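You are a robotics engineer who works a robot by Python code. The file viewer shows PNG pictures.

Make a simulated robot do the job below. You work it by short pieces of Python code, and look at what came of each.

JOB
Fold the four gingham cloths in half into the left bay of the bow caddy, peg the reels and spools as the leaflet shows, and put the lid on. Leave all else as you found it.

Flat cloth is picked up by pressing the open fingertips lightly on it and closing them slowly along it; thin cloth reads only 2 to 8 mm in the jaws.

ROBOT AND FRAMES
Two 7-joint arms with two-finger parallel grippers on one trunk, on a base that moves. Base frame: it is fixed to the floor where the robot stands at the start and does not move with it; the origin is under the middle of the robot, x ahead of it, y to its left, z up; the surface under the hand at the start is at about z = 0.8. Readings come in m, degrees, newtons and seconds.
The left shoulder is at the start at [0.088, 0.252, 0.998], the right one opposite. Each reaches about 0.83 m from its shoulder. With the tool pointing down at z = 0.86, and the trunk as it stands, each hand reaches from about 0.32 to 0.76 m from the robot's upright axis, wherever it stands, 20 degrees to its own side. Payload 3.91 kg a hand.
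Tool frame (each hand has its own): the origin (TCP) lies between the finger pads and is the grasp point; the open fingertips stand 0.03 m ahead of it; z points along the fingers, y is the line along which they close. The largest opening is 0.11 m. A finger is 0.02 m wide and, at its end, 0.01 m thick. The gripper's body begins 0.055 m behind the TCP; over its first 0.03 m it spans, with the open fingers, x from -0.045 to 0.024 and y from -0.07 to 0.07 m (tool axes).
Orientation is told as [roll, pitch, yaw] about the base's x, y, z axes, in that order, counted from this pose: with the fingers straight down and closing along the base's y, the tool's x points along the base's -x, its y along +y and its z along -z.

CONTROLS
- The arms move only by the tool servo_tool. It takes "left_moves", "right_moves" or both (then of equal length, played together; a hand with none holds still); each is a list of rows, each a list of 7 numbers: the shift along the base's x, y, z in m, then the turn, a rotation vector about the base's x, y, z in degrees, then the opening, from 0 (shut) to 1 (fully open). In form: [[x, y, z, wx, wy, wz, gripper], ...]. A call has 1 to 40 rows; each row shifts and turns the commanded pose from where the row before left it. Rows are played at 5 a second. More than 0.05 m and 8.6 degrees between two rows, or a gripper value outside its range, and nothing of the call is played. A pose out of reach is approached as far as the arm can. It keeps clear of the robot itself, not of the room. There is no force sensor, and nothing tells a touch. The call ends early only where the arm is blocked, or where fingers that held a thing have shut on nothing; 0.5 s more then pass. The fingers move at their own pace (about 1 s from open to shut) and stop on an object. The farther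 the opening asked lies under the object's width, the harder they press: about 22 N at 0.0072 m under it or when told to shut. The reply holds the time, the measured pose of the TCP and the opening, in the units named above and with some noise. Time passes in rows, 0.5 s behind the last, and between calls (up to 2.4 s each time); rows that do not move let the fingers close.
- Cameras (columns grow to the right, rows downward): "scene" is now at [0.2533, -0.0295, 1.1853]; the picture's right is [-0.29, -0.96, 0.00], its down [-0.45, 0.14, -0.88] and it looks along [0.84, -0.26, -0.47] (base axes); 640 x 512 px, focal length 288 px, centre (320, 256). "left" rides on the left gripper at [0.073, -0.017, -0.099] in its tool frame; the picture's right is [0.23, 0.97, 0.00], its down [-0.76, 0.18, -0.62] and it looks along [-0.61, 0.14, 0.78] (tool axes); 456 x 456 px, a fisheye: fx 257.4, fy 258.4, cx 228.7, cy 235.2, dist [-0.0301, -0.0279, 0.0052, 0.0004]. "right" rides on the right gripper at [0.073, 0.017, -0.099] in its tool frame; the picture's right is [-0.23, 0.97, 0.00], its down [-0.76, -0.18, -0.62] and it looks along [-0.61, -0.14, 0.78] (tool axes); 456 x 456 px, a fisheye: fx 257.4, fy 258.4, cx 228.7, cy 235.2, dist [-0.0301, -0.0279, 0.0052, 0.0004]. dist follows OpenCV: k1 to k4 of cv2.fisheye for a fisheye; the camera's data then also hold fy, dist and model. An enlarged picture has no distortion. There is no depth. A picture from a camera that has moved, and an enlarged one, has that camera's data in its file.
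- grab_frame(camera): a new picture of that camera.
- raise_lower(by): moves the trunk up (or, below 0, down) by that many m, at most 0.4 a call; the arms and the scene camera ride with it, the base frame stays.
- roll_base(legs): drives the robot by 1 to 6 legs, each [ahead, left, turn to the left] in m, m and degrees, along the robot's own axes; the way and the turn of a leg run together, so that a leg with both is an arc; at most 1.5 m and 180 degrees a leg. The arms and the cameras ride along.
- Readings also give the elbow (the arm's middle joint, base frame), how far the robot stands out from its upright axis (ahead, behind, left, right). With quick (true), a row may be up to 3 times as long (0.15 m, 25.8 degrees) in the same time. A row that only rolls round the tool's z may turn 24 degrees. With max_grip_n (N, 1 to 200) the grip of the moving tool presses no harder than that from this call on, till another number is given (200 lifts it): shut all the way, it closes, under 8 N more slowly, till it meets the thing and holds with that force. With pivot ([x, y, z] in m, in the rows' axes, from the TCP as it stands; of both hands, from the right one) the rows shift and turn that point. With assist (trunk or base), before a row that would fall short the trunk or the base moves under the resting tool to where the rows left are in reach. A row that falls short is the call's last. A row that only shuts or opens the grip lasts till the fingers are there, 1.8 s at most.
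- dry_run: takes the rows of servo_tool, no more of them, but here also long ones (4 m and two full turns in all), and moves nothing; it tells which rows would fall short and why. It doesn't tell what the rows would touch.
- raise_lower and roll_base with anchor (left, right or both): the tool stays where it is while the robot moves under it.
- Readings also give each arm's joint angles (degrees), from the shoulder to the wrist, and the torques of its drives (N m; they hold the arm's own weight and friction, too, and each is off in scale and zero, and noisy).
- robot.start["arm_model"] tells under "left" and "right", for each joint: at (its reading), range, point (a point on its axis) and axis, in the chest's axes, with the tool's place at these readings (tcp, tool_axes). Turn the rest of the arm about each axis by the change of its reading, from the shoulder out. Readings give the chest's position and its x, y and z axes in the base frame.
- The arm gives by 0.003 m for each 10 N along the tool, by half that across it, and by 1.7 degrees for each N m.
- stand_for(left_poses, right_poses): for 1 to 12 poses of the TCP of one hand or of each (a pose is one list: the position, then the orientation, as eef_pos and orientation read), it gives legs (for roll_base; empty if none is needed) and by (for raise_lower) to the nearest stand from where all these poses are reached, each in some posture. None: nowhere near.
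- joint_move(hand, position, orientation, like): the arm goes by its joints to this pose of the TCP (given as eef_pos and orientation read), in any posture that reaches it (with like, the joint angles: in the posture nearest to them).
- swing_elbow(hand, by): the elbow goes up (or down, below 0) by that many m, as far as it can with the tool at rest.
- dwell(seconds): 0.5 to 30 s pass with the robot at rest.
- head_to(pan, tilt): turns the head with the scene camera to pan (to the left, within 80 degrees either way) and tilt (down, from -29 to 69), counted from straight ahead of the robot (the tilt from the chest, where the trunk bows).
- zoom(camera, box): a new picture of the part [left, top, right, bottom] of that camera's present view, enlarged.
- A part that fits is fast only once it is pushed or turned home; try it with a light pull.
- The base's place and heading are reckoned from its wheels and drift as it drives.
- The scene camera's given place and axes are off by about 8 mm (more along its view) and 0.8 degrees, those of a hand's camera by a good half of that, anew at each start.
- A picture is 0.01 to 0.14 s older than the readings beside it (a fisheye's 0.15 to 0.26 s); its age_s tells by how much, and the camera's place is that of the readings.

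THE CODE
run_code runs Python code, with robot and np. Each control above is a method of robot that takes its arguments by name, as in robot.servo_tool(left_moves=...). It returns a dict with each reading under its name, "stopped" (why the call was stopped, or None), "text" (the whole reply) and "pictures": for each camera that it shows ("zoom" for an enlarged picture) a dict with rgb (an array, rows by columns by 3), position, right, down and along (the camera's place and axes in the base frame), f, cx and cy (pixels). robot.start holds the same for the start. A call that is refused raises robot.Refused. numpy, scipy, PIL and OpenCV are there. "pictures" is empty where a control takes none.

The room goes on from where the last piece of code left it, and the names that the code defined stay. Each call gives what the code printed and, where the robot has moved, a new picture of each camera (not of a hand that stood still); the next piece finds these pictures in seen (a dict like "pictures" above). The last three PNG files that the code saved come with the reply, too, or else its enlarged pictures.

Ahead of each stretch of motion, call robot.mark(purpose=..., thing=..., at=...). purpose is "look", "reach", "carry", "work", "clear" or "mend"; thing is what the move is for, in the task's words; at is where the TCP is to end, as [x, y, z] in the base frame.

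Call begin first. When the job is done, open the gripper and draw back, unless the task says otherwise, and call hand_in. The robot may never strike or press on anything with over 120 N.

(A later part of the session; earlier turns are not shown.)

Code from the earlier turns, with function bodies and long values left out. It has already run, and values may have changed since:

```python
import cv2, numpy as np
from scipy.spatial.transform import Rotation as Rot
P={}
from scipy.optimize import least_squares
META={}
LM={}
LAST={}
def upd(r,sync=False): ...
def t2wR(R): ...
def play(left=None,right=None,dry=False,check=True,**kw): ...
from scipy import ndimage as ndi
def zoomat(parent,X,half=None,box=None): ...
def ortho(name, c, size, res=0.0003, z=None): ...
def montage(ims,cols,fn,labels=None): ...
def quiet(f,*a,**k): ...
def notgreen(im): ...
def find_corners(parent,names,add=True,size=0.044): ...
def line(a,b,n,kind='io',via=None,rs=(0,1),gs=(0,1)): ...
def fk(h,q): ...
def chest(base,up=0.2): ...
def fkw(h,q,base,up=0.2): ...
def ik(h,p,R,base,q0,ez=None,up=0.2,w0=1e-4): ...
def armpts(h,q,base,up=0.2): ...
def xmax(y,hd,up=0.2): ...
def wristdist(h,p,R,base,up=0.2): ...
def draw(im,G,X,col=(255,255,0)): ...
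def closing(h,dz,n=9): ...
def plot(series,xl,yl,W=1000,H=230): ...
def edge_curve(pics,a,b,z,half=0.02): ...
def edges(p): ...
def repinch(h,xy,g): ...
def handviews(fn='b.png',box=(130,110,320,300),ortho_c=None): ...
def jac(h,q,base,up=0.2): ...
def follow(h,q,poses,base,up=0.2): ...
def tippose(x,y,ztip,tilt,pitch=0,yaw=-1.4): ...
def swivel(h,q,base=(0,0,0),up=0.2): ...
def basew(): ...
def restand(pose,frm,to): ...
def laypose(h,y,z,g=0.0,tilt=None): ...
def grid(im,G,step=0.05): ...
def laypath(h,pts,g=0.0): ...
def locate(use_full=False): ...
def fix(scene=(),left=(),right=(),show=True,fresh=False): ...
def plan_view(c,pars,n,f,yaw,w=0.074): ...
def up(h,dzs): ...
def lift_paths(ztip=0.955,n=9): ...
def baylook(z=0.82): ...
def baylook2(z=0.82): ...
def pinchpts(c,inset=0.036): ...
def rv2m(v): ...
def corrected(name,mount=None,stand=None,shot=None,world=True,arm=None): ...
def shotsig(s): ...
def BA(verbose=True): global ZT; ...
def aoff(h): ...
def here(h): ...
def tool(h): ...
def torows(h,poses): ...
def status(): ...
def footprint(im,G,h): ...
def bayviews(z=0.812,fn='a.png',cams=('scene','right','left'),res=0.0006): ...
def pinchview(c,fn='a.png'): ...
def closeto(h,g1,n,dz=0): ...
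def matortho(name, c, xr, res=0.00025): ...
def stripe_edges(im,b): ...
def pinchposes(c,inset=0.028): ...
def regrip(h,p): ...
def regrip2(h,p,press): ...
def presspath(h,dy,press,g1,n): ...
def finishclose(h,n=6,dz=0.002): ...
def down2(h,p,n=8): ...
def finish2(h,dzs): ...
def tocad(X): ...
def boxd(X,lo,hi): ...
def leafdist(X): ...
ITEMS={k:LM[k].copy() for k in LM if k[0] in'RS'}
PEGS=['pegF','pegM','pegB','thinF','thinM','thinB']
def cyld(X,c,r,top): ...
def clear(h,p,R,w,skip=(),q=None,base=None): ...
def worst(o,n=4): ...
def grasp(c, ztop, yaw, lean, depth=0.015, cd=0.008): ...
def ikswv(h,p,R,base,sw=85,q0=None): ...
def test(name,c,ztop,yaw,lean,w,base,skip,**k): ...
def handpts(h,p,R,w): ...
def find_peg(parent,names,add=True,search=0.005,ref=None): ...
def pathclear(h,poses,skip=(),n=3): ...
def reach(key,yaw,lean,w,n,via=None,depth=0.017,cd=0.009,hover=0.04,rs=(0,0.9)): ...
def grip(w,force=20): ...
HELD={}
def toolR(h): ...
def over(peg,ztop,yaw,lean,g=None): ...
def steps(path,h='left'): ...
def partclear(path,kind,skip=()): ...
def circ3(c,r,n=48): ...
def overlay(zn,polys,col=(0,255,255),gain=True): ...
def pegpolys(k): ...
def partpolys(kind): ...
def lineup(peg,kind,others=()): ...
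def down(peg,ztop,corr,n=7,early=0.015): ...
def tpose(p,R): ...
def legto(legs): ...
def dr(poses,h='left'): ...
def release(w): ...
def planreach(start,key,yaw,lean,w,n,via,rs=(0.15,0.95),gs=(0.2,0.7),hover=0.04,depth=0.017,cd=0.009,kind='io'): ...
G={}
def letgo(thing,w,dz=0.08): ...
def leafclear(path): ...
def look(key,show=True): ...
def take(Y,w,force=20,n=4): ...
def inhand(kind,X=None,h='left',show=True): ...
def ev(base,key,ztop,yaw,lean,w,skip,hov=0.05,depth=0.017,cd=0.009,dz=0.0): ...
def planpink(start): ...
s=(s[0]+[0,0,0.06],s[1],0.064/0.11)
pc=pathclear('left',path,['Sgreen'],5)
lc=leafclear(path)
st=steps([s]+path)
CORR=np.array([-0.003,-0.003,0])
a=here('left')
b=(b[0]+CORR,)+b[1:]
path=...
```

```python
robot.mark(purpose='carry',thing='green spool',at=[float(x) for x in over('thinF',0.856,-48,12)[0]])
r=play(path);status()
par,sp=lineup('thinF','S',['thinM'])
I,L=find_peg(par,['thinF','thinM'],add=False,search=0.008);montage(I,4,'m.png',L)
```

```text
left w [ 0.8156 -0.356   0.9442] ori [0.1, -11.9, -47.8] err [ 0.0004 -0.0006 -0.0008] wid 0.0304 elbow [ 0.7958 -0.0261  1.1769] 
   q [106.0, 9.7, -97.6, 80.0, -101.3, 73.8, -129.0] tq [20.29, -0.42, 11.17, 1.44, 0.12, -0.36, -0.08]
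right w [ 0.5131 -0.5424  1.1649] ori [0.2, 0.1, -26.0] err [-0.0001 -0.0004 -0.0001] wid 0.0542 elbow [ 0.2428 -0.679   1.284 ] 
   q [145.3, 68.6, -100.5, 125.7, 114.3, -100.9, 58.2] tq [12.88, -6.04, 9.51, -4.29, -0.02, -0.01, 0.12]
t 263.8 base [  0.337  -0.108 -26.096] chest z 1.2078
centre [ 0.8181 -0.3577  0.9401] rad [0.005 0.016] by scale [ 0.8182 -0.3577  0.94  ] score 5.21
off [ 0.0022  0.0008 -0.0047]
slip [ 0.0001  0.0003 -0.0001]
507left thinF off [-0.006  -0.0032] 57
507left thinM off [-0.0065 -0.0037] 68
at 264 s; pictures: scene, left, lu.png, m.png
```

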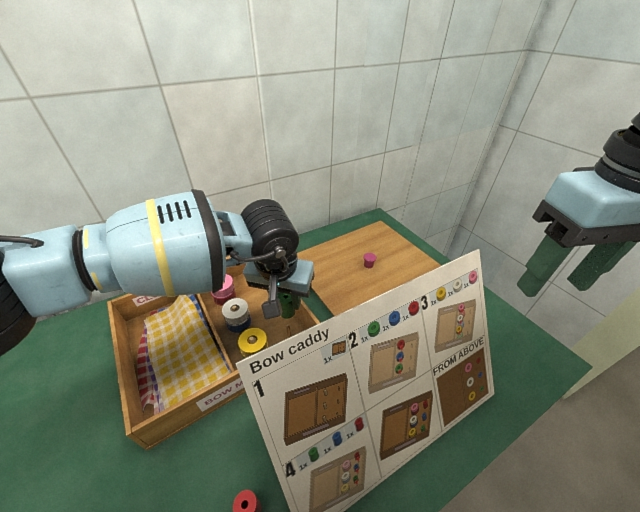

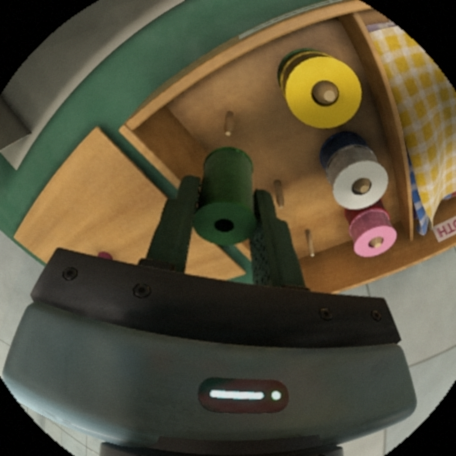

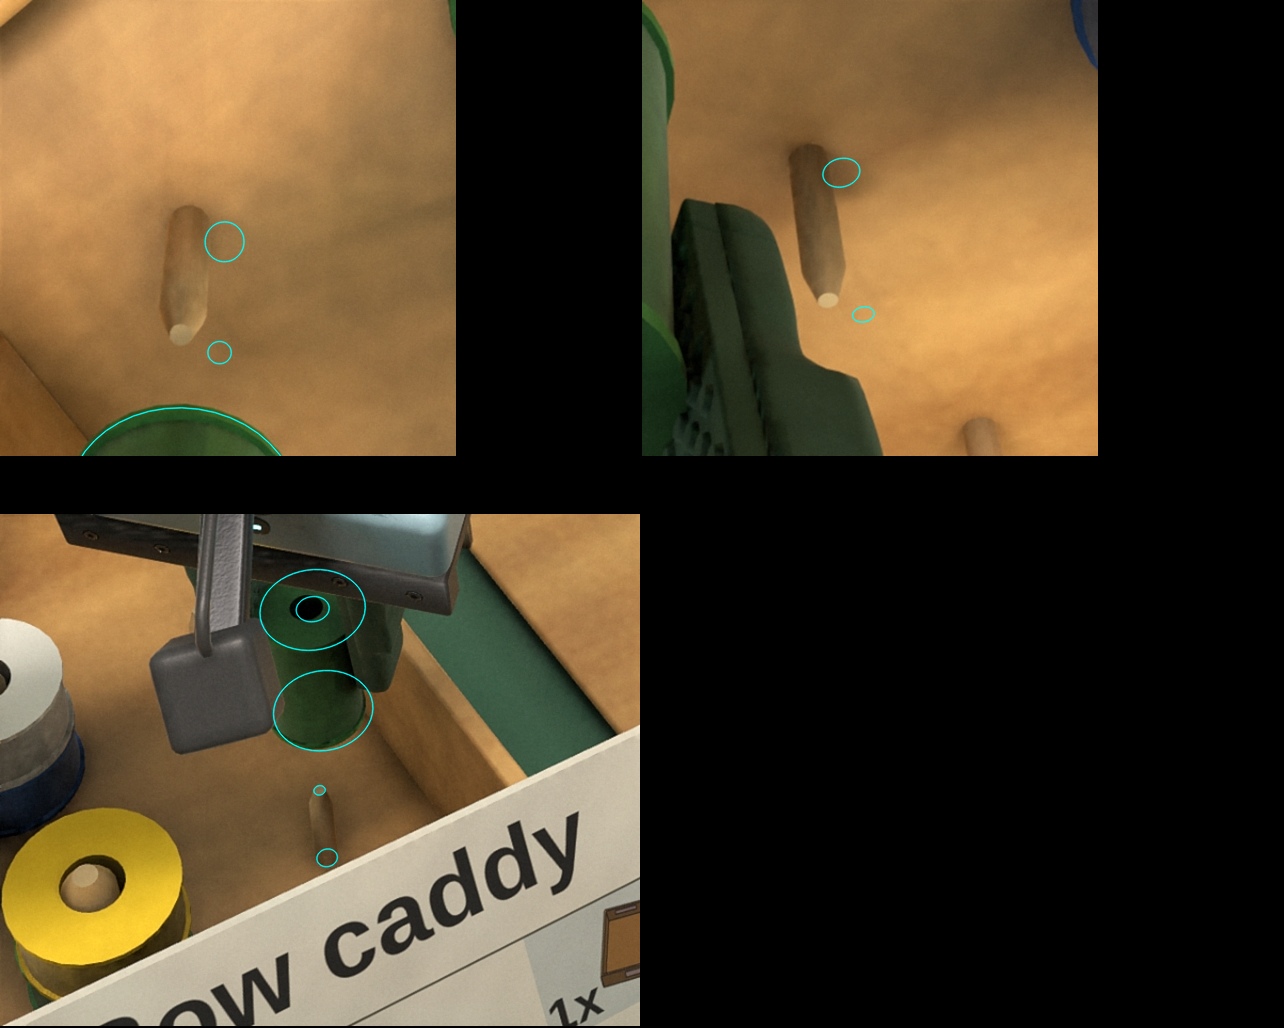

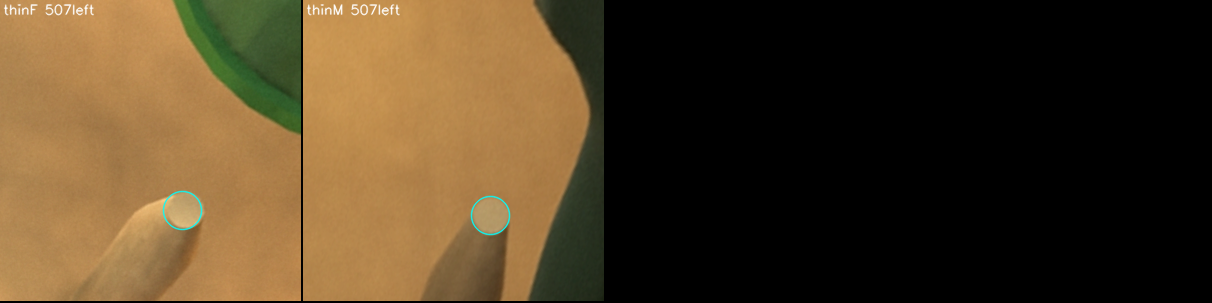

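```python
print([k for k in LM if not k[0] in 'rby'][:80])
def tipfit(par,k,guess=(0,0),search=0.004):
    X=LM[k]+np.r_[guess,0];zn=zoomat(par,X,half=(40 if META[par]['cam']=='scene' else 30));res=0.0001
    im,_=ortho(zn,X,0.024,res);r0=0.004 if k[0]=='p' else 0.00185
    f_=cv2.GaussianBlur(im.astype(np.float32).sum(-1),(0,0),1.5);kk=int((r0+0.0008)/res)+1;yy,xx=np.mgrid[-kk:kk+1,-kk:kk+1];rr=np.hypot(yy,xx)*res
    gx=cv2.Sobel(f_,cv2.CV_32F,1,0);gy=cv2.Sobel(f_,cv2.CV_32F,0,1);a=np.linspace(0,2*np.pi,48,endpoint=False);n=im.shape[0]//2;s=int(search/res)
    RR,CC=np.mgrid[n-s:n+s+1,n-s:n+s+1];best=0
    r_=RR[...,None]+r0/res*np.sin(a);c_=CC[...,None]+r0/res*np.cos(a)
    g=ndi.map_coordinates(gx,[r_,c_],order=1)*np.cos(a)+ndi.map_coordinates(gy,[r_,c_],order=1)*np.sin(a)
    sc=np.sqrt(np.abs(g)).mean(-1);i=np.unravel_index(sc.argmax(),sc.shape);r,c=RR[i],CC[i]
    Y=X+[(n-r)*res,(n-c)*res,0];im=cv2.convertScaleAbs(im,alpha=220/np.percentile(im,99));cv2.circle(im,(int(c),int(r)),int(r0/res),(0,255,255),1,cv2.LINE_AA)
    return Y,im,sc.max()
def pnp(par,names,guess=(0,0),sig=(0.004,0.012)):
    q=corrected(par);c0=np.array(q['position']);D=[];I=[]
    for k in names:
        Y,im,sc=tipfit(par,k,guess);D.append((Y-c0)/np.linalg.norm(Y-c0));I.append(im);print(k,np.round((Y-LM[k])[:2],4),round(float(sc),1),end=' | ')
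    D=np.array(D);X=np.array([LM[k] for k in names])
    def res(x):
        v=X-(c0+x[:3]);d=np.linalg.norm(v,axis=1)[:,None];return np.r_[((Rot.from_rotvec(x[3:]).apply(D)-v/d)*d/0.0004).ravel(),x[:3]/sig[0],x[3:]/sig[1]]
    s=least_squares(res,np.zeros(6),x_scale=0.001);x=s.x;print('\ncam shift',np.round(x[:3],4),'turn',np.round(np.degrees(x[3:]),2),'resid mm',np.round(np.linalg.norm(s.fun[:-6].reshape(-1,3),axis=1)*0.4,1))
    montage(I,6,'m.png',list(names));return lambda Pt: c0+x[:3]+Rot.from_rotvec(x[3:]).apply(np.array(Pt)-c0)
T=pnp(par,PEGS,(-0.005,-0.003))
top=tool('left')+toolR('left').apply(HELD['off'])
print('top',T(top),'bottom',T(top-[0,0,0.05]),'peg',LM['thinF'],'tcp shift',T(tool('left'))-tool('left'))
```

```text
['Rblue', 'Rgreen', 'Rpink', 'Rred', 'Rwhite', 'Ryellow', 'Sblue', 'Sgreen', 'Sred', 'cBLt', 'cBRt', 'cFLb', 'cFLt', 'divB', 'lfBL', 'lfBR', 'lfTL', 'lfTR', 'pFL', 'pFR', 'pNL', 'pNR', 'pegB', 'pegBb', 'pegF', 'pegM', 'pegMb', 'thinB', 'thinM', 'cFRt', 'thinF', 'lidFL', 'lidFR', 'lidNL', 'knob', 'lidNR']
pegF [-0.0064 -0.0044] 10.0 | pegM [-0.0076 -0.0045] 12.7 | pegB [-0.009  -0.0045] 6.1 | thinF [-0.0059 -0.0035] 9.2 | thinM [-0.0065 -0.0037] 10.8 | thinB [-0.0083 -0.0035] 17.2 | 
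cam shift [0.0049 0.003  0.002 ] turn [ 0.36 -0.09  0.03] resid mm [0.2 0.1 0.1 0.1 0.3 0.2]
top [ 0.8233 -0.3541  0.9418] bottom [ 0.8234 -0.3538  0.8918] peg [ 0.8205 -0.3543  0.8457] tcp shift [0.005  0.0036 0.0017]
at 264 s; pictures: m.png
```

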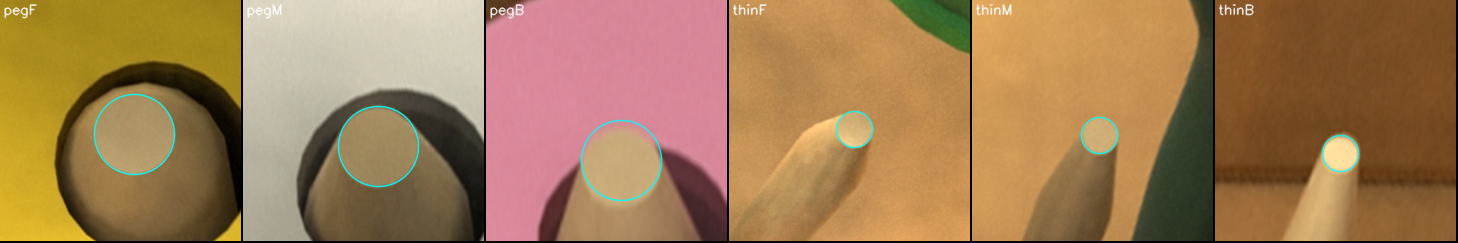

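```python
print({k:v for k,v in P[par].items() if k in('age_s','time_s')})
r=robot.dwell(seconds=0.5);upd(r);status()
par,sp=lineup('thinF','S',['thinM']);print(P[par].get('age_s'))
T=pnp(par,PEGS,(-0.003,-0.002))
top=tool('left')+toolR('left').apply(HELD['off'])
print('top',T(top),'bottom',T(top-[0,0,0.05]),'peg',LM['thinF'],'tcp shift',T(tool('left'))-tool('left'))
```

```text
{'age_s': 0.225}
left w [ 0.8156 -0.3557  0.9444] ori [0.1, -11.9, -47.9] err [ 0.0004 -0.0003 -0.0006] wid 0.0304 elbow [ 0.7957 -0.0253  1.178 ] 
   q [106.0, 9.8, -97.6, 80.1, -101.3, 73.8, -129.0] tq [20.33, -0.08, 11.0, 1.01, 0.06, -0.31, 0.01]
right w [ 0.5131 -0.5424  1.1649] ori [0.2, 0.1, -26.1] err [-0.0001 -0.0004 -0.0001] wid 0.0542 elbow [ 0.2428 -0.679   1.284 ] 
   q [145.3, 68.6, -100.5, 125.7, 114.3, -100.9, 58.2] tq [12.61, -6.22, 9.59, -4.44, 0.0, -0.04, 0.14]
t 264.3 base [  0.337  -0.108 -26.096] chest z 1.2078
centre [ 0.8183 -0.3575  0.9402] rad [0.005 0.016] by scale [ 0.8182 -0.3574  0.9403] score 5.21
off [ 0.0022  0.0008 -0.0046]
slip [0.     0.     0.0001]
0.203
pegF [-0.0028 -0.0011] 9.4 | pegM [-0.0023 -0.0012] 12.7 | pegB [-0.0027 -0.0013] 8.0 | thinF [-0.0026 -0.0015] 10.2 | thinM [-0.0017 -0.0018] 11.6 | thinB [-0.0017 -0.0017] 17.5 | 
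cam shift [ 0.0027 -0.0001 -0.0007] turn [ 0.41 -0.07  0.04] resid mm [0.2 0.1 0.1 0.1 0.3 0. ]
top [ 0.8211 -0.3568  0.9392] bottom [ 0.8211 -0.3564  0.8892] peg [ 0.8205 -0.3543  0.8457] tcp shift [ 0.0028  0.0006 -0.0011]
at 264 s; pictures: scene, lu.png, m.png
```

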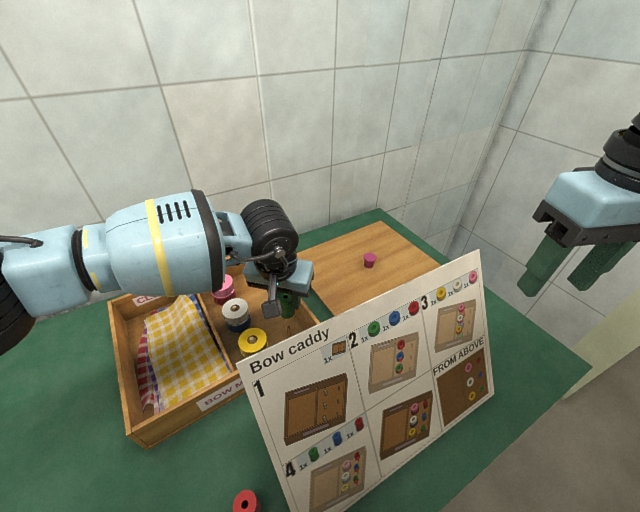

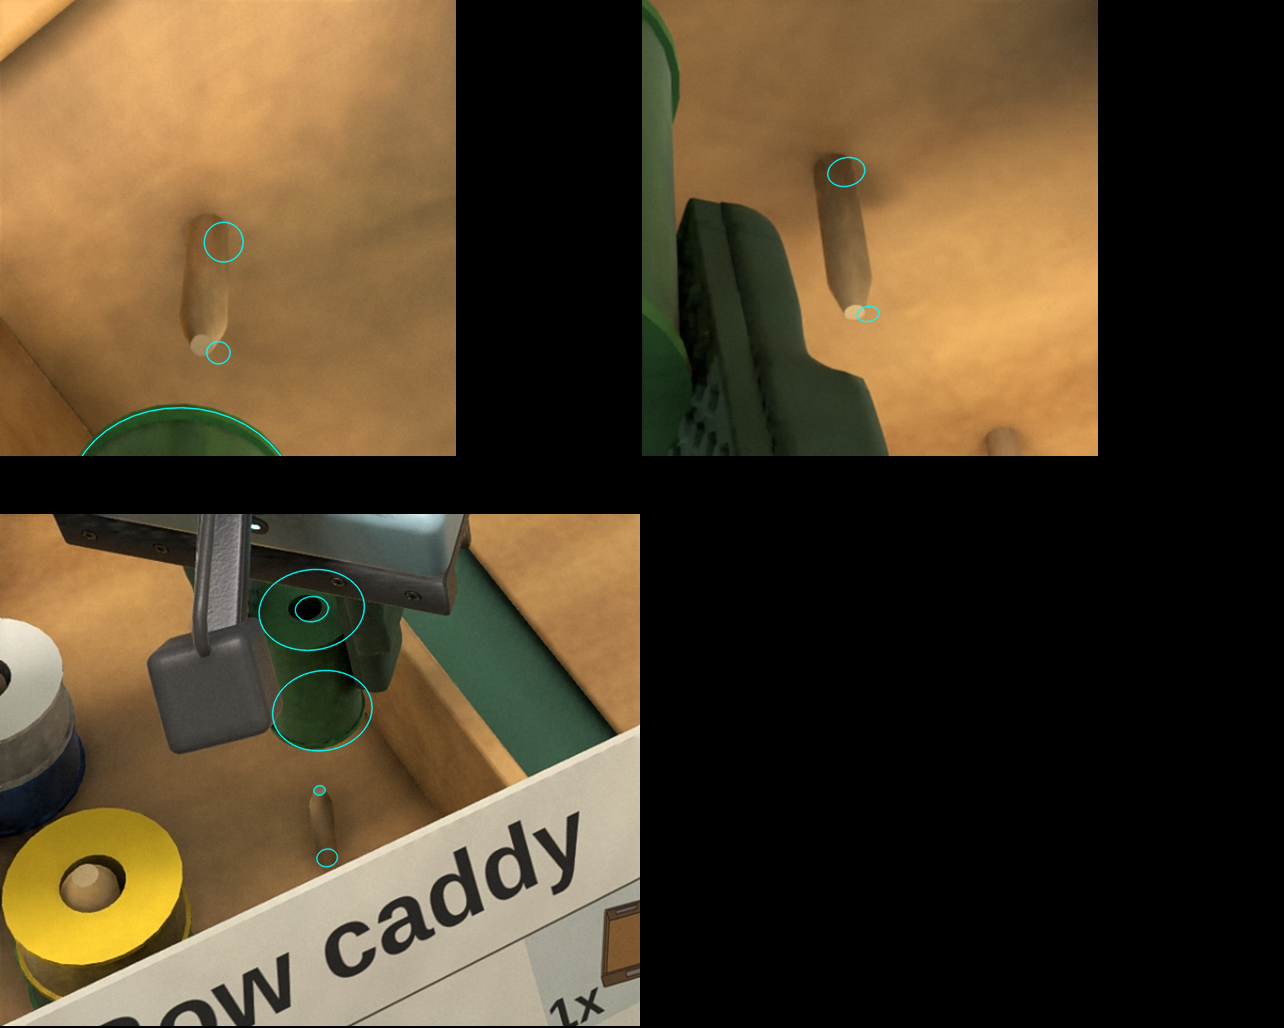

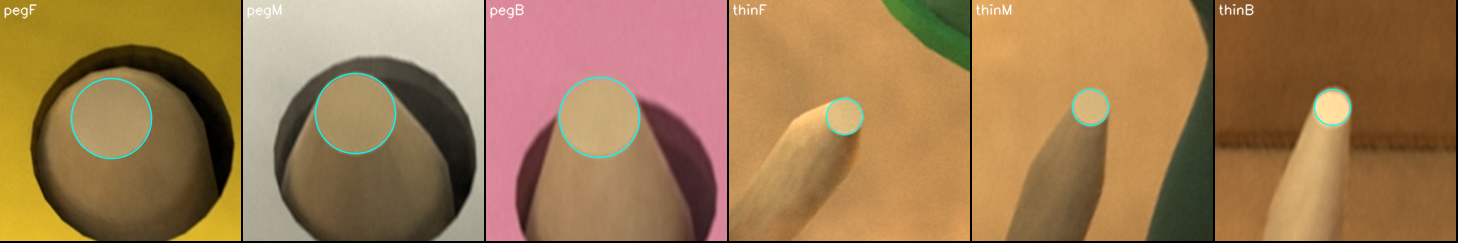

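```python
def down2(shift,ztop,n=9,early=0.015):
    p,R,g=here('left');D=(p+R.apply(HELD['off']))[2]-ztop;out=[]
    w=np.array([0.8,1.15,1.2]+[1.0]*(n-5)+[0.85,0.5]);w=np.cumsum(w)/w.sum()
    for s in w:
        u=min(1,s*D/early);out.append((np.r_[p[:2]+np.array(shift)*u,p[2]-s*D],R,g))
    return out
path=down2((-0.0003,0.0024),0.856);print(np.round([p[0] for p in path],4));print(pathclear('left',path,['thinF'],3))
r=play(path);status()
```

```text
[[ 0.815  -0.3541  0.9371]
 [ 0.8149 -0.353   0.9256]
 [ 0.8149 -0.353   0.9136]
 [ 0.8149 -0.353   0.9036]
 [ 0.8149 -0.353   0.8936]
 [ 0.8149 -0.353   0.8836]
 [ 0.8149 -0.353   0.8736]
 [ 0.8149 -0.353   0.8651]
 [ 0.8149 -0.353   0.8601]]
({'Rwall': 0.017, 'Fwall': 0.019, 'floor': 0.024}, array([  99.,    8., -102.,   76., -107.,   67., -129.]))
left w [ 0.8156 -0.3538  0.8612] ori [0.0, -11.9, -47.9] err [ 0.0007 -0.0008  0.0011] wid 0.0304 elbow [ 0.7867 -0.0322  1.132 ] 
   q [98.5, 8.0, -101.7, 74.9, -106.8, 66.8, -129.6] tq [18.07, -1.7, 8.35, 1.34, 0.07, -0.46, 0.02]
right w [ 0.5131 -0.5423  1.165 ] ori [0.2, 0.1, -26.0] err [-0.0001 -0.0003  0.    ] wid 0.0542 elbow [ 0.2428 -0.679   1.284 ] 
   q [145.3, 68.6, -100.5, 125.7, 114.3, -100.9, 58.2] tq [12.44, -6.53, 9.4, -4.39, -0.05, -0.01, 0.15]
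t 266.3 base [  0.337  -0.108 -26.096] chest z 1.2079
at 266 s; pictures: scene, left
```

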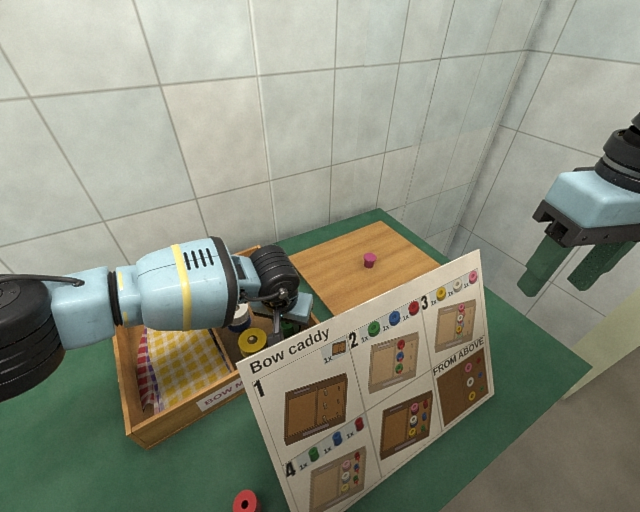

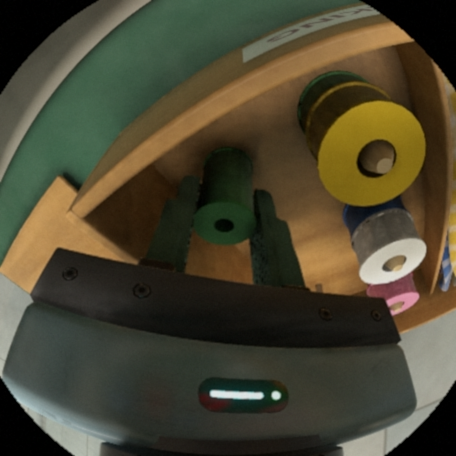

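```python
ITEMS['SgreenP']=np.r_[LM['thinF'][:2],0.856]
sp_=dict(depth=0.024,cd=0.012)
print('red first')
for yaw in(-125,-120,-115,-110,-100): ev(basew(),'Sred',0.846,yaw,26,0.043,['Sred'],0.036,**sp_)
for yaw in(-110,-100,-90,-80,-70,-60): ev(basew(),'Sblue',0.846,yaw,12,0.046,['Sblue','Sred'],0.036,**sp_)
print('blue first')
for yaw in(-130,-120,-55,-45): ev(basew(),'Sblue',0.846,yaw,12,0.043,['Sblue'],0.036,**sp_)
for lean in(24,26,28):
  for yaw in(-40,-46): ev(basew(),'thinB',0.856,yaw,lean,0.041,['thinB'],0.085,**sp_)
for lean in(8,12): ev(basew(),'thinM',0.856,-48,lean,0.041,['thinM'],0.085,**sp_)
```

```text
red first
Sred yaw -125 lean 26 d [0.302 0.282] e [0. 0.] [ 101.   38. -123.  135. -127.   44. -172.] {'Sblue': 0.009, 'leaf': 0.036, 'armleaf': 0.069}
Sred yaw -120 lean 26 d [0.296 0.275] e [0. 0.] [  93.   42. -115.  136. -130.   50. -170.] {'Sblue': 0.007, 'leaf': 0.039, 'armleaf': 0.073}
Sred yaw -115 lean 26 d [0.29  0.269] e [0. 0.] [  93.   41. -116.  137. -135.   51. -162.] {'Sblue': 0.006, 'leaf': 0.041, 'armleaf': 0.077}
Sred yaw -110 lean 26 d [0.285 0.263] e [0. 0.] [  93.   41. -117.  138. -139.   52. -154.] {'Sblue': 0.005, 'leaf': 0.042, 'armleaf': 0.08}
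Sred yaw -100 lean 26 d [0.275 0.253] e [0.    0.003] [  93.   39. -119.  140. -147.   56. -138.] {'Sblue': 0.006, 'leaf': 0.044, 'armleaf': 0.086}
Sblue yaw -110 lean 12 d [0.284 0.265] e [0. 0.] [  98.   19. -120.  138. -132.   68. -135.] {'leaf': 0.004, 'armleaf': 0.062, 'Fwall': 0.146}
Sblue yaw -100 lean 12 d [0.281 0.262] e [0. 0.] [  98.   17. -121.  139. -134.   70. -122.] {'leaf': 0.008, 'armleaf': 0.068, 'Fwall': 0.149}
Sblue yaw -90 lean 12 d [0.279 0.259] e [0. 0.] [  98.   16. -122.  139. -136.   73. -110.] {'leaf': 0.016, 'armleaf': 0.071, 'Fwall': 0.155}
Sblue yaw -80 lean 12 d [0.278 0.258] e [0. 0.] [  98.   14. -122.  140. -136.   75.  -98.] {'leaf': 0.023, 'armleaf': 0.074, 'Fwall': 0.153}
Sblue yaw -70 lean 12 d [0.278 0.259] e [0. 0.] [  99.   12. -122.  140. -136.   78.  -87.] {'leaf': 0.025, 'armleaf': 0.074, 'Fwall': 0.151}
Sblue yaw -60 lean 12 d [0.28  0.261] e [0. 0.] [  99.   10. -123.  139. -136.   80.  -75.] {'leaf': 0.021, 'armleaf': 0.073, 'Fwall': 0.152}
blue first
Sblue yaw -130 lean 12 d [0.293 0.275] e [0. 0.] [  98.   20. -119.  137. -126.   65. -160.] {'leaf': 0.003, 'Sred': 0.012, 'armleaf': 0.049}
Sblue yaw -120 lean 12 d [0.288 0.269] e [0. 0.] [  98.   20. -120.  138. -129.   67. -147.] {'leaf': 0.003, 'Sred': 0.006, 'armleaf': 0.056}
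Sblue yaw -55 lean 12 d [0.281 0.262] e [0. 0.] [  99.    9. -123.  139. -135.   81.  -70.] {'Sred': 0.007, 'leaf': 0.019, 'armleaf': 0.071}
Sblue yaw -45 lean 12 d [0.285 0.266] e [0. 0.] [  99.    7. -122.  138. -134.   83.  -59.] {'Sred': 0.009, 'leaf': 0.014, 'armleaf': 0.068}
thinB yaw -40 lean 24 d [0.631 0.614] e [0. 0.] [  96.    1.  -99.   32.  -99.   51. -157.] {'Rwall': 0.01, 'RredP': 0.014, 'Bwall': 0.021}
thinB yaw -46 lean 24 d [0.632 0.615] e [0. 0.] [  96.    1.  -99.   32.  -96.   50. -165.] {'Rwall': 0.011, 'RredP': 0.016, 'Bwall': 0.019}
thinB yaw -40 lean 26 d [0.626 0.608] e [0. 0.] [  96.    3.  -99.   37. -103.   50. -153.] {'Rwall': 0.01, 'RredP': 0.013, 'Bwall': 0.021}
thinB yaw -46 lean 26 d [0.626 0.609] e [0. 0.] [  96.    4.  -99.   37.  -99.   48. -162.] {'Rwall': 0.011, 'RredP': 0.015, 'Bwall': 0.019}
thinB yaw -40 lean 28 d [0.621 0.603] e [0. 0.] [  96.    5.  -99.   41. -106.   48. -149.] {'Rwall': 0.009, 'RredP': 0.013, 'Bwall': 0.02}
thinB yaw -46 lean 28 d [0.621 0.603] e [0. 0.] [  96.    5.  -99.   41. -102.   46. -158.] {'Rwall': 0.01, 'RredP': 0.014, 'Bwall': 0.019}
thinM yaw -48 lean 8 d [0.614 0.599] e [0. 0.] [  98.    1. -100.   45.  -95.   68. -156.] {'Rwall': 0.011, 'RblueP': 0.023, 'pegM': 0.041}
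thinM yaw -48 lean 12 d [0.601 0.585] e [0. 0.] [  98.    5. -100.   52.  -99.   64. -151.] {'Rwall': 0.012, 'RblueP': 0.022, 'pegM': 0.039}
at 266 s; pictures: none, as the robot has not moved
```

```python
def detail(path,skip=(),part=None):
    qs=follow('left',LAST['left_joint angles'],path,basew())
    for (p,R,g),q in zip(path,qs):
        o=clear('left',p,R,g*0.11,skip,q,basew());print(np.round(p,3),np.round(R.as_euler('xyz',degrees=True)),'d',round(wristdist('left',p,R,basew()),3),'j4',round(q[3]),'j7',round(q[6]),worst(o,2),partclear([(p,R,g)],part,skip) if part else '')
s=here('left');s=(s[0]+[0,0,0.07],s[1],0.041/0.11)
path=planreach(s,'Sred',-121,26,0.045,15,[np.array([0.825,-0.34,0.965]),np.array([0.87,-0.2,0.97]),np.array([0.78,-0.08,0.97]),np.array([0.63,-0.135,0.925])],rs=(0.12,1.0),hover=0.04,**sp_)
path.append(path[-1]);detail(path,['Sred']);print(steps([s]+path));print(dr([s]+path)[:300])
```

```text
[ 0.819 -0.345  0.94 ] [  0. -12. -48.] d 0.52 j4 83 j7 -128 {'Rwall': 0.04, 'Fwall': 0.041} 
[ 0.824 -0.328  0.948] [  0. -12. -48.] d 0.508 j4 86 j7 -128 {'leaf': 0.049, 'Fwall': 0.049} 
[ 0.827 -0.305  0.954] [ -0. -12. -49.] d 0.491 j4 91 j7 -129 {'leaf': 0.05, 'Fwall': 0.056} 
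[ 0.827 -0.277  0.958] [ -1. -13. -55.] d 0.468 j4 97 j7 -135 {'leaf': 0.057, 'Fwall': 0.059} 
[ 0.823 -0.246  0.961] [ -1. -14. -61.] d 0.441 j4 104 j7 -141 {'Fwall': 0.058, 'pegF': 0.067} 
[ 0.811 -0.213  0.961] [ -2. -16. -68.] d 0.41 j4 111 j7 -147 {'Fwall': 0.054, 'leaf': 0.068} 
[ 0.792 -0.183  0.959] [ -2. -17. -75.] d 0.378 j4 119 j7 -153 {'Fwall': 0.05, 'leaf': 0.064} 
[ 0.765 -0.158  0.954] [ -2. -19. -82.] d 0.346 j4 126 j7 -159 {'Fwall': 0.046, 'leaf': 0.049} 
[ 0.734 -0.142  0.947] [ -2. -20. -90.] d 0.318 j4 132 j7 -163 {'Fwall': 0.036, 'leaf': 0.053} 
[ 0.702 -0.134  0.938] [ -2. -22. -97.] d 0.295 j4 136 j7 -166 {'Fwall': 0.041, 'leaf': 0.065} 
[ 0.671 -0.133  0.928] [  -2.  -23. -103.] d 0.28 j4 139 j7 -168 {'Fwall': 0.064, 'leaf': 0.066} 
[ 0.645 -0.136  0.917] [  -1.  -24. -109.] d 0.272 j4 141 j7 -169 {'leaf': 0.059, 'Sblue': 0.073} 
[ 0.624 -0.141  0.907] [  -1.  -25. -114.] d 0.269 j4 141 j7 -170 {'leaf': 0.048, 'Sblue': 0.051} 
[ 0.609 -0.146  0.898] [  -0.  -26. -118.] d 0.271 j4 141 j7 -171 {'Sblue': 0.034, 'leaf': 0.037} 
[ 0.599 -0.15   0.889] [   0.  -26. -121.] d 0.274 j4 140 j7 -171 {'Sblue': 0.022, 'leaf': 0.029} 
[ 0.599 -0.15   0.889] [   0.  -26. -121.] d 0.274 j4 140 j7 -171 {'Sblue': 0.022, 'leaf': 0.029} 
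(array([0.07 , 0.013, 0.019, 0.024, 0.028, 0.032, 0.034, 0.036, 0.037, 0.036, 0.034, 0.032, 0.028, 0.024, 0.019, 0.014, 0.   ]), array([0. , 0. , 0. , 1.5, 5.8, 6.5, 7.1, 7.4, 7.5, 7.4, 7.1, 6.5, 5.8, 4.9, 3.9, 2.8, 0. ]))
every row is in reach
at 266 s; pictures: scene
```

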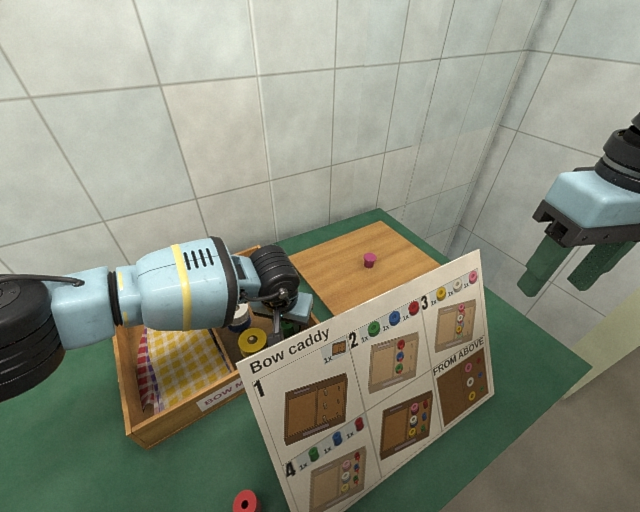

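```python
path=planreach(s,'Sred',-119,26,0.045,15,[np.array([0.825,-0.34,0.965]),np.array([0.87,-0.2,0.97]),np.array([0.78,-0.08,0.97]),np.array([0.63,-0.135,0.925])],rs=(0.12,1.0),hover=0.04,**sp_)
path.append(path[-1]);pc=pathclear('left',path,[],4);print(pc);assert min(pc[0].values())>0.008
letgo('green spool',0.041,0.07)
robot.mark(purpose='reach',thing='red spool',at=[float(x) for x in G['p']])
r=play(path);status();Y,Ys=look('Sred');Y2,Ys2=look('Sblue',show=False)
```

```text
({'Sred': 0.013, 'Sblue': 0.022, 'leaf': 0.03, 'Fwall': 0.036}, array([  94.,   44., -109.,  141., -125.,   55., -170.]))
left w [ 0.5996 -0.1506  0.8883] ori [0.1, -25.9, -119.0] err [ 0.0006 -0.0004 -0.0007] wid 0.0446 elbow [0.8018 0.1731 1.1261] 
   q [94.5, 43.3, -109.4, 140.1, -124.5, 54.6, -169.8] tq [13.04, 0.44, 7.45, 5.16, 0.16, -0.53, -0.06]
right w [ 0.5132 -0.5422  1.1649] ori [0.2, 0.1, -26.0] err [ 0.     -0.0002 -0.0001] wid 0.0542 elbow [ 0.2429 -0.678   1.2848] 
   q [145.1, 68.6, -100.7, 125.7, 114.1, -100.7, 58.2] tq [12.66, -6.31, 9.46, -4.42, -0.03, -0.02, 0.16]
t 271.5 base [  0.337  -0.108 -26.096] chest z 1.2088
Sred seen [ 0.5887 -0.1614  0.846 ] off [-0.0068 -0.0048  0.    ] rad [0.0052 0.0165] by scale [ 0.5903 -0.1578  0.8492] score 5.57
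Sblue seen [ 0.5303 -0.1699  0.8456] off [-0.0095 -0.0056  0.    ] rad [0.0052 0.0167] by scale [ 0.5348 -0.1648  0.8497] score 4.2
at 272 s; pictures: scene, left, ih.png
```

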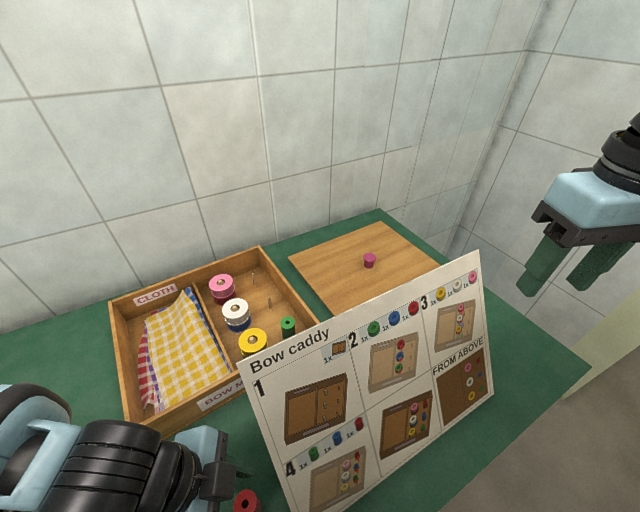

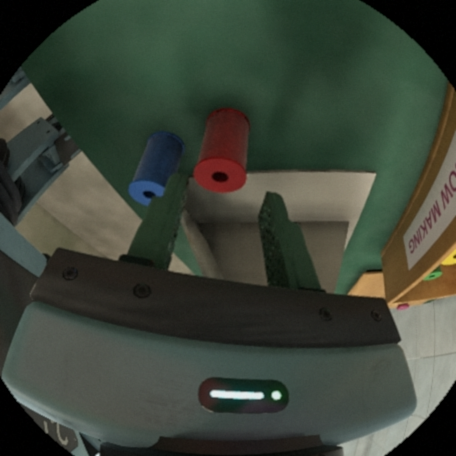

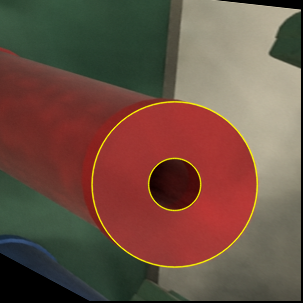

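```python
ITEMS['Sblue']=np.array([0.5348,-0.1648,0.849]);Yr=np.array([0.5903,-0.1578,0.849])
p,R=grasp(Yr,Yr[2],G['yaw'],G['lean'],G['depth'],G['cd']);print(worst(clear('left',p,R,0.045,['Sred']),3))
take(Yr,0.032,n=5)
status()
```

```text
{'Sblue': 0.006, 'table': 0.025, 'leaf': 0.035}
({'Sblue': 0.006, 'table': 0.025, 'leaf': 0.03}, array([  90.,   42., -112.,  137., -131.,   53., -169.]))
width 0.0307 err [ 0.0004 -0.0005  0.    ]
centre [ 0.5907 -0.1598  0.849 ] rad [0.0051 0.0162] by scale [ 0.5913 -0.1584  0.8498] score 5.52
off [ 0.0054  0.0005 -0.0051]
left w [ 0.5943 -0.1519  0.852 ] ori [0.1, -26.0, -119.0] err [ 0.0004 -0.0005  0.    ] wid 0.0307 elbow [0.8018 0.1609 1.1131] 
   q [93.1, 40.7, -115.1, 136.6, -131.3, 50.6, -167.0] tq [12.56, 0.5, 7.23, 5.37, 0.15, -0.6, 0.0]
right w [ 0.5131 -0.5424  1.1649] ori [0.2, 0.1, -26.1] err [-0.0001 -0.0004 -0.0001] wid 0.0542 elbow [ 0.2426 -0.6792  1.2841] 
   q [145.3, 68.6, -100.5, 125.7, 114.3, -100.9, 58.2] tq [12.23, -6.67, 9.37, -4.43, 0.01, -0.06, 0.15]
t 273.4 base [  0.337  -0.108 -26.096] chest z 1.2077
at 273 s; pictures: scene, left, ih.png
```

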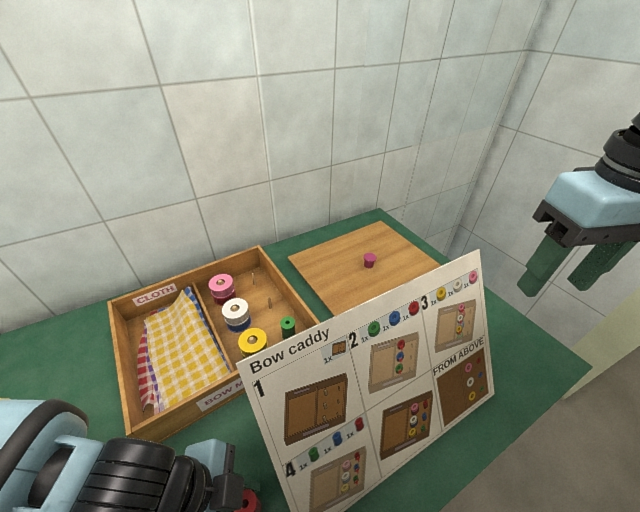

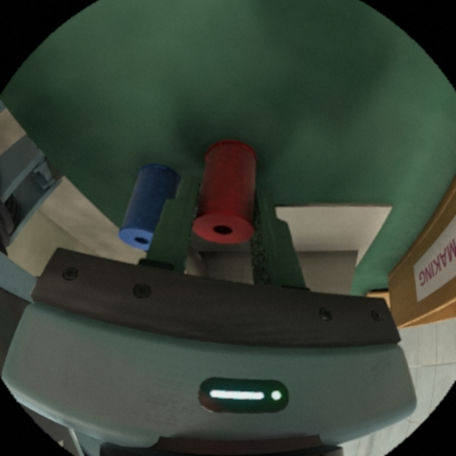

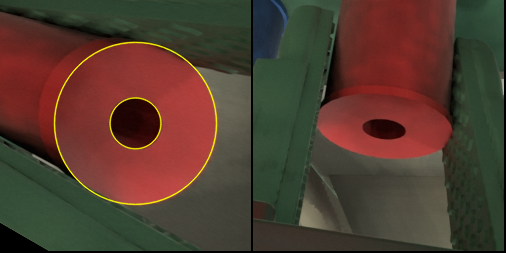

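```python
CORR=np.array([-0.002,-0.0012,0])
a=here('left');b=over('thinB',0.846+0.042+0.05,-43,26);b=(b[0]+CORR,)+b[1:]
path=line(a,b,18,'io',via=[a[0]+[0.008,0.008,0.06],np.array([0.64,-0.125,0.96]),np.array([0.76,-0.08,0.995]),np.array([0.92,-0.22,0.98]),b[0]+[-0.01,0.01,0.025]],rs=(0.03,0.95))
path.append(path[-1]);detail(path,[],'S');print(steps(path));print(play(path,dry=True)[:300])
```

```text
[ 0.597 -0.149  0.866] [   0.  -26. -119.] d 0.283 j4 139 j7 -167 {'Sblue': 0.018, 'leaf': 0.035} {'Sblue': 0.028, 'leaf': 0.044, 'Fwall': 0.153, 'floor': 0.153}
[ 0.603 -0.145  0.884] [   0.  -26. -116.] d 0.271 j4 141 j7 -165 {'Sblue': 0.028, 'leaf': 0.039} {'Sblue': 0.035, 'leaf': 0.046, 'Fwall': 0.146, 'floor': 0.149}
[ 0.616 -0.14   0.904] [   0.  -26. -113.] d 0.261 j4 143 j7 -163 {'leaf': 0.048, 'Sblue': 0.051} {'Sblue': 0.049, 'leaf': 0.053, 'Fwall': 0.133, 'floor': 0.141}
[ 0.636 -0.136  0.923] [  -0.  -26. -108.] d 0.257 j4 144 j7 -163 {'leaf': 0.058, 'Sblue': 0.08} {'leaf': 0.062, 'Sblue': 0.074, 'Fwall': 0.112, 'floor': 0.13}
[ 0.664 -0.133  0.94 ] [  -0.  -26. -103.] d 0.264 j4 142 j7 -163 {'leaf': 0.067, 'Fwall': 0.086} {'leaf': 0.075, 'Fwall': 0.085, 'Sblue': 0.106, 'pile': 0.108}
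[ 0.697 -0.136  0.953] [  0. -26. -98.] d 0.279 j4 139 j7 -164 {'Fwall': 0.064, 'leaf': 0.068} {'Fwall': 0.055, 'pile': 0.082, 'leaf': 0.09, 'div': 0.097}
[ 0.733 -0.143  0.962] [  0. -26. -92.] d 0.303 j4 135 j7 -163 {'Fwall': 0.054, 'leaf': 0.058} {'Fwall': 0.035, 'pile': 0.062, 'div': 0.083, 'Lwall': 0.094}
[ 0.77  -0.156  0.969] [  0. -26. -86.] d 0.332 j4 129 j7 -162 {'leaf': 0.056, 'Fwall': 0.059} {'Fwall': 0.038, 'pile': 0.058, 'div': 0.079, 'RgreenP': 0.095}
[ 0.806 -0.174  0.972] [  0. -26. -80.] d 0.364 j4 122 j7 -159 {'Fwall': 0.065, 'leaf': 0.075} {'Fwall': 0.047, 'pile': 0.062, 'div': 0.077, 'RgreenP': 0.077}
[ 0.841 -0.195  0.974] [  0. -26. -74.] d 0.398 j4 114 j7 -156 {'Fwall': 0.084, 'pile': 0.084} {'pile': 0.064, 'RgreenP': 0.068, 'Fwall': 0.072, 'pegF': 0.075}
[ 0.873 -0.218  0.973] [  0. -26. -68.] d 0.432 j4 106 j7 -153 {'pile': 0.084, 'RgreenP': 0.086} {'pile': 0.063, 'RblueP': 0.064, 'RgreenP': 0.067, 'pegM': 0.068}
[ 0.903 -0.242  0.972] [  0. -26. -62.] d 0.465 j4 98 j7 -150 {'pegM': 0.078, 'RblueP': 0.08} {'pegM': 0.054, 'RblueP': 0.059, 'pile': 0.065, 'RgreenP': 0.074}
[ 0.928 -0.267  0.969] [  0. -26. -57.] d 0.498 j4 89 j7 -148 {'pegM': 0.072, 'RblueP': 0.077} {'pegM': 0.051, 'RblueP': 0.056, 'RredP': 0.065, 'pegB': 0.073}
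[ 0.95  -0.29   0.965] [  0. -26. -52.] d 0.527 j4 81 j7 -146 {'RblueP': 0.074, 'pegM': 0.074} {'pegM': 0.051, 'RblueP': 0.053, 'RredP': 0.054, 'pegB': 0.058}
[ 0.969 -0.311  0.96 ] [ -0. -26. -48.] d 0.554 j4 72 j7 -145 {'pegB': 0.068, 'RredP': 0.069} {'RredP': 0.049, 'pegB': 0.052, 'RblueP': 0.056, 'pegM': 0.064}
[ 0.983 -0.33   0.955] [ -0. -26. -44.] d 0.577 j4 63 j7 -145 {'RredP': 0.066, 'Rwall': 0.067} {'RredP': 0.047, 'pegB': 0.053, 'Rwall': 0.055, 'thinB': 0.058}
[ 0.994 -0.345  0.949] [ -0. -26. -43.] d 0.596 j4 55 j7 -148 {'Rwall': 0.054, 'Bwall': 0.06} {'Rwall': 0.039, 'RredP': 0.048, 'Bwall': 0.048, 'thinB': 0.05}
[ 1.001 -0.354  0.94 ] [ -0. -26. -43.] d 0.608 j4 48 j7 -152 {'Rwall': 0.042, 'Bwall': 0.049} {'Rwall': 0.027, 'Bwall': 0.039, 'thinB': 0.042, 'RredP': 0.048}
[ 1.001 -0.354  0.94 ] [ -0. -26. -43.] d 0.608 j4 48 j7 -152 {'Rwall': 0.042, 'Bwall': 0.049} {'Rwall': 0.027, 'Bwall': 0.039, 'thinB': 0.042, 'RredP': 0.048}
(array([0.015, 0.02 , 0.024, 0.028, 0.032, 0.035, 0.038, 0.04 , 0.041, 0.041, 0.04 , 0.038, 0.036, 0.032, 0.029, 0.024, 0.02 , 0.014, 0.   ]), array([0. , 2.7, 3.7, 4.3, 4.9, 5.4, 5.8, 6. , 6.1, 6.1, 6. , 5.8, 5.4, 4.9, 4.3, 3.7, 1. , 0. , 0. ]))
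every row is in reach
at 273 s; pictures: scene
```

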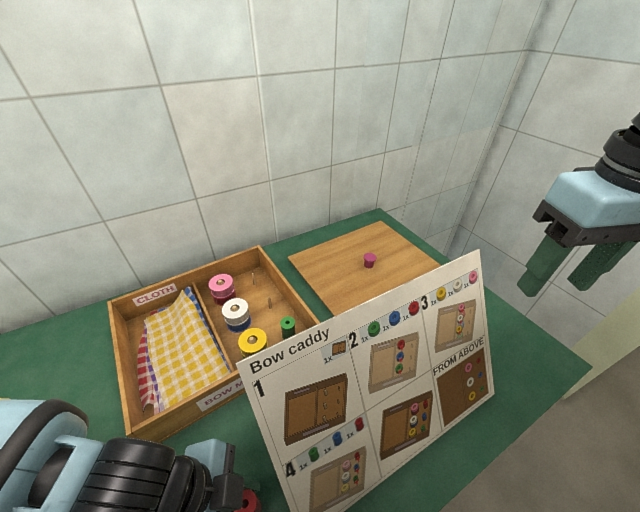

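```python
path=line(a,b,18,'io',via=[a[0]+[0.012,0.003,0.055],np.array([0.655,-0.138,0.955]),np.array([0.77,-0.085,0.995]),np.array([0.92,-0.22,0.98]),b[0]+[-0.01,0.01,0.025]],rs=(0.05,0.95))
path.append(path[-1]);pc=pathclear('left',path,[],4);dmin=min(wristdist('left',p,R,basew()) for p,R,g in path);print(pc,partclear(path,'S'),dmin)
assert dmin>0.262 and leafclear(path)[0]>0.028
robot.mark(purpose='carry',thing='red spool',at=[float(x) for x in over('thinB',0.856,-43,26)[0]])
r=play(path);upd(robot.dwell(seconds=0.5));status()
par,sp=lineup('thinB','S',['thinM'])
T=pnp(par,['thinB','thinM','pegB','pegM'],(-0.002,-0.001))
top=tool('left')+toolR('left').apply(HELD['off'])
print('top',T(top),'bottom',T(top-[0,0,0.05]),'peg',LM['thinB'],'tcp shift',T(tool('left'))-tool('left'))
```

```text
({'Sblue': 0.019, 'leaf': 0.035, 'table': 0.039, 'Rwall': 0.042}, array([ 105.,    8.,  -99.,   48.,  -99.,   56., -152.])) {'Rwall': 0.027, 'Sblue': 0.029, 'Fwall': 0.03, 'Bwall': 0.039} 0.2684079768915519
left w [ 1.0016 -0.3543  0.9396] ori [-0.1, -25.9, -42.9] err [ 0.0005 -0.0001 -0.0006] wid 0.0307 elbow [ 0.7887 -0.0382  1.1639] 
   q [103.5, 7.3, -97.8, 46.6, -100.0, 56.2, -152.8] tq [23.64, -0.1, 8.29, 0.5, 0.01, -0.5, 0.07]
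right w [ 0.5131 -0.5424  1.1648] ori [0.2, 0.1, -26.1] err [-0.0001 -0.0004 -0.0002] wid 0.0542 elbow [ 0.2426 -0.6792  1.2841] 
   q [145.2, 68.6, -100.6, 125.7, 114.3, -100.8, 58.2] tq [12.52, -6.18, 9.36, -4.49, 0.02, -0.04, 0.14]
t 277.9 base [  0.337  -0.108 -26.096] chest z 1.2079
centre [ 1.0072 -0.3587  0.9374] rad [0.005  0.0159] by scale [ 1.0081 -0.3593  0.9368] score 5.08
off [ 0.0062  0.0007 -0.0061]
slip [ 0.0007  0.0002 -0.001 ]
thinB [-0.0015 -0.0037] 11.8 | thinM [-0.0026 -0.004 ] 15.8 | pegB [-0.0013 -0.0028] 14.3 | code145:11: RuntimeWarning: divide by zero encountered in scalar divide
  Y=X+[(n-r)*res,(n-c)*res,0];im=cv2.convertScaleAbs(im,alpha=220/np.percentile(im,99));cv2.circle(im,(int(c),int(r)),int(r0/res),(0,255,255),1,cv2.LINE_AA)
pegM [0.002 0.003] 0.0 | 
cam shift [-0.007  -0.0059 -0.005 ] turn [ 2.12 -2.99  1.85] resid mm [0.1 1.1 1.1 1.7]
top [ 1.0063 -0.3599  0.9346] bottom [ 1.0089 -0.358   0.8847] peg [ 1.0087 -0.3575  0.846 ] tcp shift [-0.002  -0.0009 -0.0024]
at 278 s; pictures: scene, left, lu.png, m.png
```

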